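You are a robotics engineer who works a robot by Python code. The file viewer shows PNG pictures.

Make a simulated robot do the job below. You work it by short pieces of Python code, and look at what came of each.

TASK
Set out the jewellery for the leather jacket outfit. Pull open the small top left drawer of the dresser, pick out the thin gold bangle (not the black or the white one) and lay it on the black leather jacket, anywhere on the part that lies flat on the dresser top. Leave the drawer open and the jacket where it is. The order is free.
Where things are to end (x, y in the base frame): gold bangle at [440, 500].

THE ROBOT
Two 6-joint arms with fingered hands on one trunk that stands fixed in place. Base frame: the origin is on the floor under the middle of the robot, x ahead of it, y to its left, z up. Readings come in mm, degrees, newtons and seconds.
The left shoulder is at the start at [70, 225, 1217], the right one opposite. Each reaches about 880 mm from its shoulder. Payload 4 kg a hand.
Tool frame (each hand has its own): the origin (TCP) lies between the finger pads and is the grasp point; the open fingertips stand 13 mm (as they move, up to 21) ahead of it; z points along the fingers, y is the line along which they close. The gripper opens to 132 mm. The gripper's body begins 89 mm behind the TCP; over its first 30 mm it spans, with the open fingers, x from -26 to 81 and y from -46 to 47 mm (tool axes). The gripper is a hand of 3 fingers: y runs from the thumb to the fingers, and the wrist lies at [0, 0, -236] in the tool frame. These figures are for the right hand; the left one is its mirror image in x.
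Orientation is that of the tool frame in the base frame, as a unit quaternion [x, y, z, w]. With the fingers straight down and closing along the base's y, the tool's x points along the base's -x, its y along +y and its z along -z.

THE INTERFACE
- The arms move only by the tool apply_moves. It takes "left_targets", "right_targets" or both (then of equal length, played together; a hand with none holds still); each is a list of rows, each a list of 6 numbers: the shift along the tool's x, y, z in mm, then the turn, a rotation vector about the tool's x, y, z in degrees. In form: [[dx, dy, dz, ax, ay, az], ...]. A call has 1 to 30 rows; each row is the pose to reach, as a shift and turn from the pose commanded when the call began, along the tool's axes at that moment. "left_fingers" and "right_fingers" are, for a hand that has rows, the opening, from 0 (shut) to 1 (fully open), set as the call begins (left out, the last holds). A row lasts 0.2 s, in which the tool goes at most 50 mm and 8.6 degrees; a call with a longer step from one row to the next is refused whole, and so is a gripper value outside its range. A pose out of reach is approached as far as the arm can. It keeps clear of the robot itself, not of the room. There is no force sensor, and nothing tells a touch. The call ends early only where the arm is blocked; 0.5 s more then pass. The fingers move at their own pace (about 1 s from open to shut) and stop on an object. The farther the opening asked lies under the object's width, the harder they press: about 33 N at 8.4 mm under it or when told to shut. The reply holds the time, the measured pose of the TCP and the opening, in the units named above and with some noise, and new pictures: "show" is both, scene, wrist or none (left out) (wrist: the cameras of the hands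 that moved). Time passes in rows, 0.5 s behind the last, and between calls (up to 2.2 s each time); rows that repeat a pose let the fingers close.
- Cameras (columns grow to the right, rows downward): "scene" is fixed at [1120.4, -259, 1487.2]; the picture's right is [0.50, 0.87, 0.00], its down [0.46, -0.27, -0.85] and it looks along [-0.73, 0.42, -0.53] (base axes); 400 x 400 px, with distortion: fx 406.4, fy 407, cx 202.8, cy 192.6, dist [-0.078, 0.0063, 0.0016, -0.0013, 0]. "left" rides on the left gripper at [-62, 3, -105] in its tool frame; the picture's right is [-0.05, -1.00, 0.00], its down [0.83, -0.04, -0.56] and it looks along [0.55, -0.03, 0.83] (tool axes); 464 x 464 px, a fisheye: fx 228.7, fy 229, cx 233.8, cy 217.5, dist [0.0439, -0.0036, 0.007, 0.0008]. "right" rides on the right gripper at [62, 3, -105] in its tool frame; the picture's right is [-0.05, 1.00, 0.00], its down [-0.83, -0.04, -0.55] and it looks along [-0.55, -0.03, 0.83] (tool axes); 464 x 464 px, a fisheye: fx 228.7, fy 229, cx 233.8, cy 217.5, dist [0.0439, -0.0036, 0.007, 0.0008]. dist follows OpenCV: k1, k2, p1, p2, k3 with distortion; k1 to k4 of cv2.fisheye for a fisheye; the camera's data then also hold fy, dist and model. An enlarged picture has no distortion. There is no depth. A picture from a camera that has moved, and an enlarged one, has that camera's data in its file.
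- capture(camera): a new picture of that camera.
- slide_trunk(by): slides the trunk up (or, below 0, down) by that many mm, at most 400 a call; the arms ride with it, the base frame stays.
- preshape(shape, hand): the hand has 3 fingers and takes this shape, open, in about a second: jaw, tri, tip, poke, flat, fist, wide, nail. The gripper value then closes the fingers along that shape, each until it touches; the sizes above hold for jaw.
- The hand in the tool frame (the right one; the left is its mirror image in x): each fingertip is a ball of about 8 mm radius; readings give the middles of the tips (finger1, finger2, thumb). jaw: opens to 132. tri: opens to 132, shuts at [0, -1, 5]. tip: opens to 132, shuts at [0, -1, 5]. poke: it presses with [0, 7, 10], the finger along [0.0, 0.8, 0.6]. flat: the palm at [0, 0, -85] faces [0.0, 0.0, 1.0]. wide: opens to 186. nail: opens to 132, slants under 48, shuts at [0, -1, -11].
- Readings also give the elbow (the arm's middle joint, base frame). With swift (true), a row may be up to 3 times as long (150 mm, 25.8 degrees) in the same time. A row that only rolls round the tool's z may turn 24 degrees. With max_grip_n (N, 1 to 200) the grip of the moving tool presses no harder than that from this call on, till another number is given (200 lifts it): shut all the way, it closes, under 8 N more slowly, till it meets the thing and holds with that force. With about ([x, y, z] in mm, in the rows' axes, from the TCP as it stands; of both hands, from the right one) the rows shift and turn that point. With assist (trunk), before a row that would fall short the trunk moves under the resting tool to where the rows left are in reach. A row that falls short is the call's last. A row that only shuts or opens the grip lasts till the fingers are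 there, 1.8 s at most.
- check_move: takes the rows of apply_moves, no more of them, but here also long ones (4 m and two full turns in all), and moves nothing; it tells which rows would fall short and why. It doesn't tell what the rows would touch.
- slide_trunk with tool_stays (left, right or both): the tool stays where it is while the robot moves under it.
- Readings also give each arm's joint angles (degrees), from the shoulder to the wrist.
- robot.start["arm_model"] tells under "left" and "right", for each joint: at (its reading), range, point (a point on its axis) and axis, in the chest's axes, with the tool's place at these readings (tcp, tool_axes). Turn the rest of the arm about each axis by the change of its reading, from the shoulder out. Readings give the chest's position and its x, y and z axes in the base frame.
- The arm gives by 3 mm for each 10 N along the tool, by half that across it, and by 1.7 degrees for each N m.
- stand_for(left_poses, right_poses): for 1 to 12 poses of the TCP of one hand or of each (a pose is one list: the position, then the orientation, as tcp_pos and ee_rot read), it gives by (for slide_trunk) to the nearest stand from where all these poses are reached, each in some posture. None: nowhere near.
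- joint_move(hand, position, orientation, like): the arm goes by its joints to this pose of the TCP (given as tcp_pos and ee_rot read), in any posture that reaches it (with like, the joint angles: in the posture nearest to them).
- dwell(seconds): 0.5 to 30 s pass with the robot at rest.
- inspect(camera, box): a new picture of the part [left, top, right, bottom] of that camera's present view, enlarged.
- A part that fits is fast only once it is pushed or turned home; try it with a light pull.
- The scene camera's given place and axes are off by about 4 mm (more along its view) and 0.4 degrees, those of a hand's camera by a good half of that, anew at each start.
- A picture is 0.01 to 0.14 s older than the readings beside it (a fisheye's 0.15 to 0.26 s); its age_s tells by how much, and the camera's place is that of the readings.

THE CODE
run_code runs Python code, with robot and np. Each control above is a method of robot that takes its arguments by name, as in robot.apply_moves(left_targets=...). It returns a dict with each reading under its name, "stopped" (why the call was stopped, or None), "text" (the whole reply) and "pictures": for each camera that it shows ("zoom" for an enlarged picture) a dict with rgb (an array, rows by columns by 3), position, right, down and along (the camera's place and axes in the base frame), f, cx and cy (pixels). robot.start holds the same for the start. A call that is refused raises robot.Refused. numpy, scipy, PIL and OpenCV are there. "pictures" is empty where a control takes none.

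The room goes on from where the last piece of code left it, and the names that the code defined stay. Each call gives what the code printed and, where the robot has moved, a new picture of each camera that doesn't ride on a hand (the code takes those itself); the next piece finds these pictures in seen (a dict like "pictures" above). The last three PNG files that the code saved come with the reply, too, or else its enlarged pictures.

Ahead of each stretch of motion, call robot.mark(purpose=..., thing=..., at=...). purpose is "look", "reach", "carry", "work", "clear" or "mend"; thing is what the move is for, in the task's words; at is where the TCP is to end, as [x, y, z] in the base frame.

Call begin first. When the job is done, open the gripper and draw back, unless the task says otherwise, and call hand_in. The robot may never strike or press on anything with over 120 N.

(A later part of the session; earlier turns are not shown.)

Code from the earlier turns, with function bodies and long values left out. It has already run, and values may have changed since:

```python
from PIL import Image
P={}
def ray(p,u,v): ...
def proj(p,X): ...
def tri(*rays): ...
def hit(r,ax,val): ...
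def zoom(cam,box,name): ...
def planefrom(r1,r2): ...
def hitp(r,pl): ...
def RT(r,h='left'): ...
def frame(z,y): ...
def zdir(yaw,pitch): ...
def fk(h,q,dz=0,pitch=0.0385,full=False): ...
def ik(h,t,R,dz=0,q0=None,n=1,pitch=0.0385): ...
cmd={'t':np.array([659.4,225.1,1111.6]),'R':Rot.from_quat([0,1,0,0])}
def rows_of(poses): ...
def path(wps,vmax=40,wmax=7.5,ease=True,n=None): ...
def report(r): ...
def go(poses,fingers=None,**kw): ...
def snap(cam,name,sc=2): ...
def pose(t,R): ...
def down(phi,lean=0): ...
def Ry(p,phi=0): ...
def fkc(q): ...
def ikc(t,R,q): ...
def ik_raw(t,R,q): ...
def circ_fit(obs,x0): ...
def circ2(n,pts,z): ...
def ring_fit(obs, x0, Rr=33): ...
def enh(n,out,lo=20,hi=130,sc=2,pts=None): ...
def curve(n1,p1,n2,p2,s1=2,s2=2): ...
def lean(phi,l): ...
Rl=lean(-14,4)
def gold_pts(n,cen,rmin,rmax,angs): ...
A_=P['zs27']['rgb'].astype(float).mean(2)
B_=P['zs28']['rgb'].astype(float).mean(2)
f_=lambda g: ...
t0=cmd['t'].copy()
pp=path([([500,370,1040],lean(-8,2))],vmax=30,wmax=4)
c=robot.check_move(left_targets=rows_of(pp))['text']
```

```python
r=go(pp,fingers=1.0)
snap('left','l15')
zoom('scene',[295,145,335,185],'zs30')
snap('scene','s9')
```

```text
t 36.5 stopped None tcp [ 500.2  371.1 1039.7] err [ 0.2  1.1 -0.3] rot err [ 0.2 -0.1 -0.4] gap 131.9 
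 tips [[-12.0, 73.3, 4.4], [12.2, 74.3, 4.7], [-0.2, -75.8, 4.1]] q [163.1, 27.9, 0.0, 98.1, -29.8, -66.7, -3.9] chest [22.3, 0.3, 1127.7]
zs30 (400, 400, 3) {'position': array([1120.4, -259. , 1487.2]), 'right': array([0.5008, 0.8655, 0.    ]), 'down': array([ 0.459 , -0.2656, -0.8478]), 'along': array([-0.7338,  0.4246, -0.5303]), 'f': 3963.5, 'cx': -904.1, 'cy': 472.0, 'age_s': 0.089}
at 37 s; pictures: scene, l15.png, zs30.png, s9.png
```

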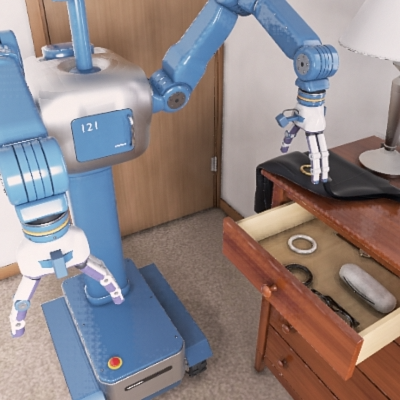

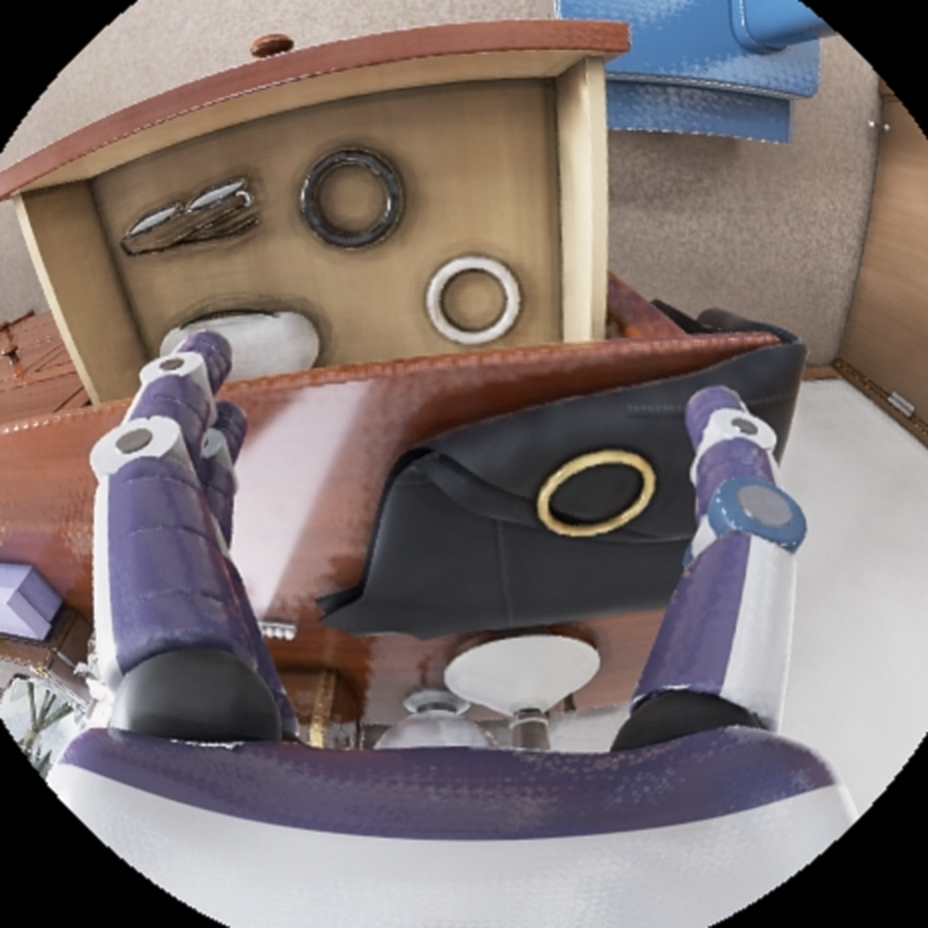

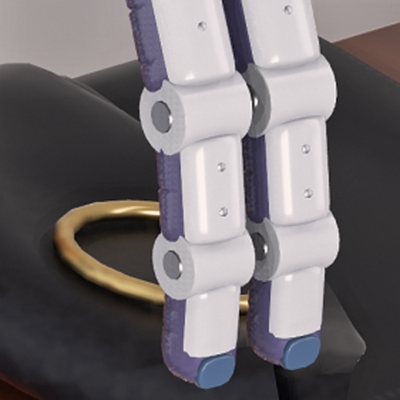

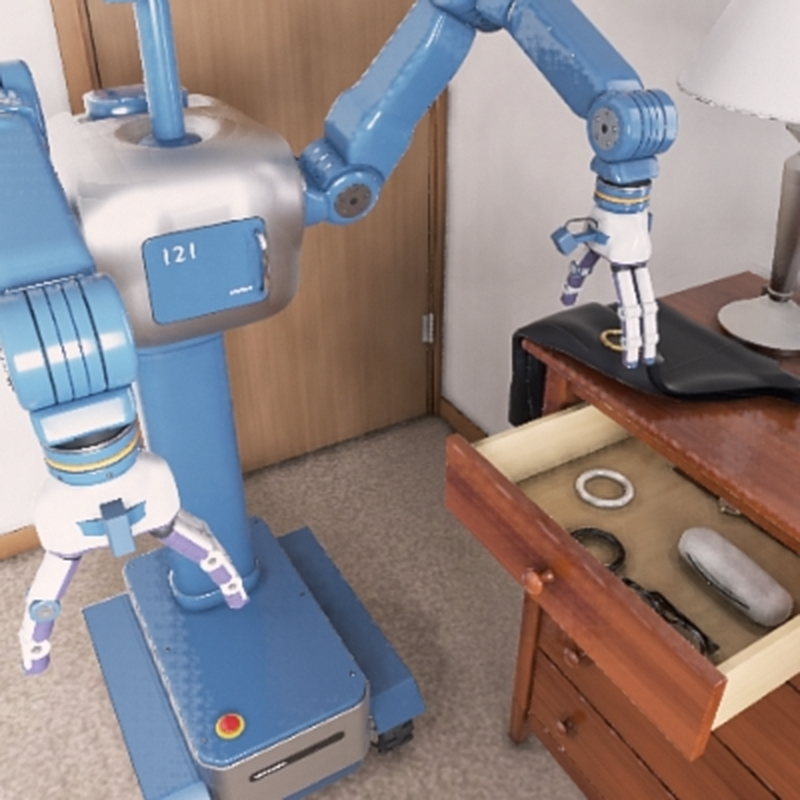

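```python
zoom('left',[258,207,338,287],'zl24')
ph_=gold_pts('zl24',(232,230),50,215,list(range(0,360,15)))
ps_=gold_pts('zs30',(150,250),25,110,[95,110,125,140,155,170,180,190,200,215,230,245,260])
c,nn,e,X=ring_fit([('zl24',ph_),('zs30',ps_)],np.array([436,488,950,0.0,0.1]),Rr=32.9)
print(len(ph_),len(ps_),c.round(1),nn.round(3),e.max(),'tilt',np.degrees(np.arccos(nn[2])).round(1))
for n in ('zs29','zs30'):
    print(n,np.round(gold_pts(n,(150,250),25,110,[110,140,180,215,245]),1).tolist())
print('drawer knob',hit(ray(P['s9'],267,290),2,801))
```

```text
zl24 (464, 464, 3) {'position': array([ 497.4,  308. , 1144.1]), 'right': array([-0.9953,  0.0906,  0.0337]), 'down': array([0.094 , 0.8244, 0.5582]), 'along': array([ 0.0229,  0.5587, -0.8291]), 'f': 1178.6, 'cx': -125.3, 'cy': 64.2, 'age_s': 0.209}
24 13 [431.1 491.  950.9] [-0.029  0.133  0.991] 1.0 tilt 7.8
zs29 [[136.1, 288.3], [114.2, 280.1], [71.8, 250.0], [93.7, 210.6], [129.3, 205.6]]
zs30 [[136.7, 286.4], [115.9, 278.6], [76.8, 250.0], [93.7, 210.6], [129.7, 206.5]]
drawer knob [612.3 206.7 801. ]
at 37 s; pictures: zl24.png
```

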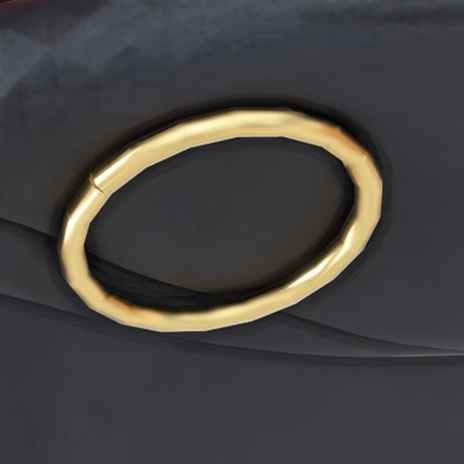

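Request:
hand_in()

```text
Handed in.
```

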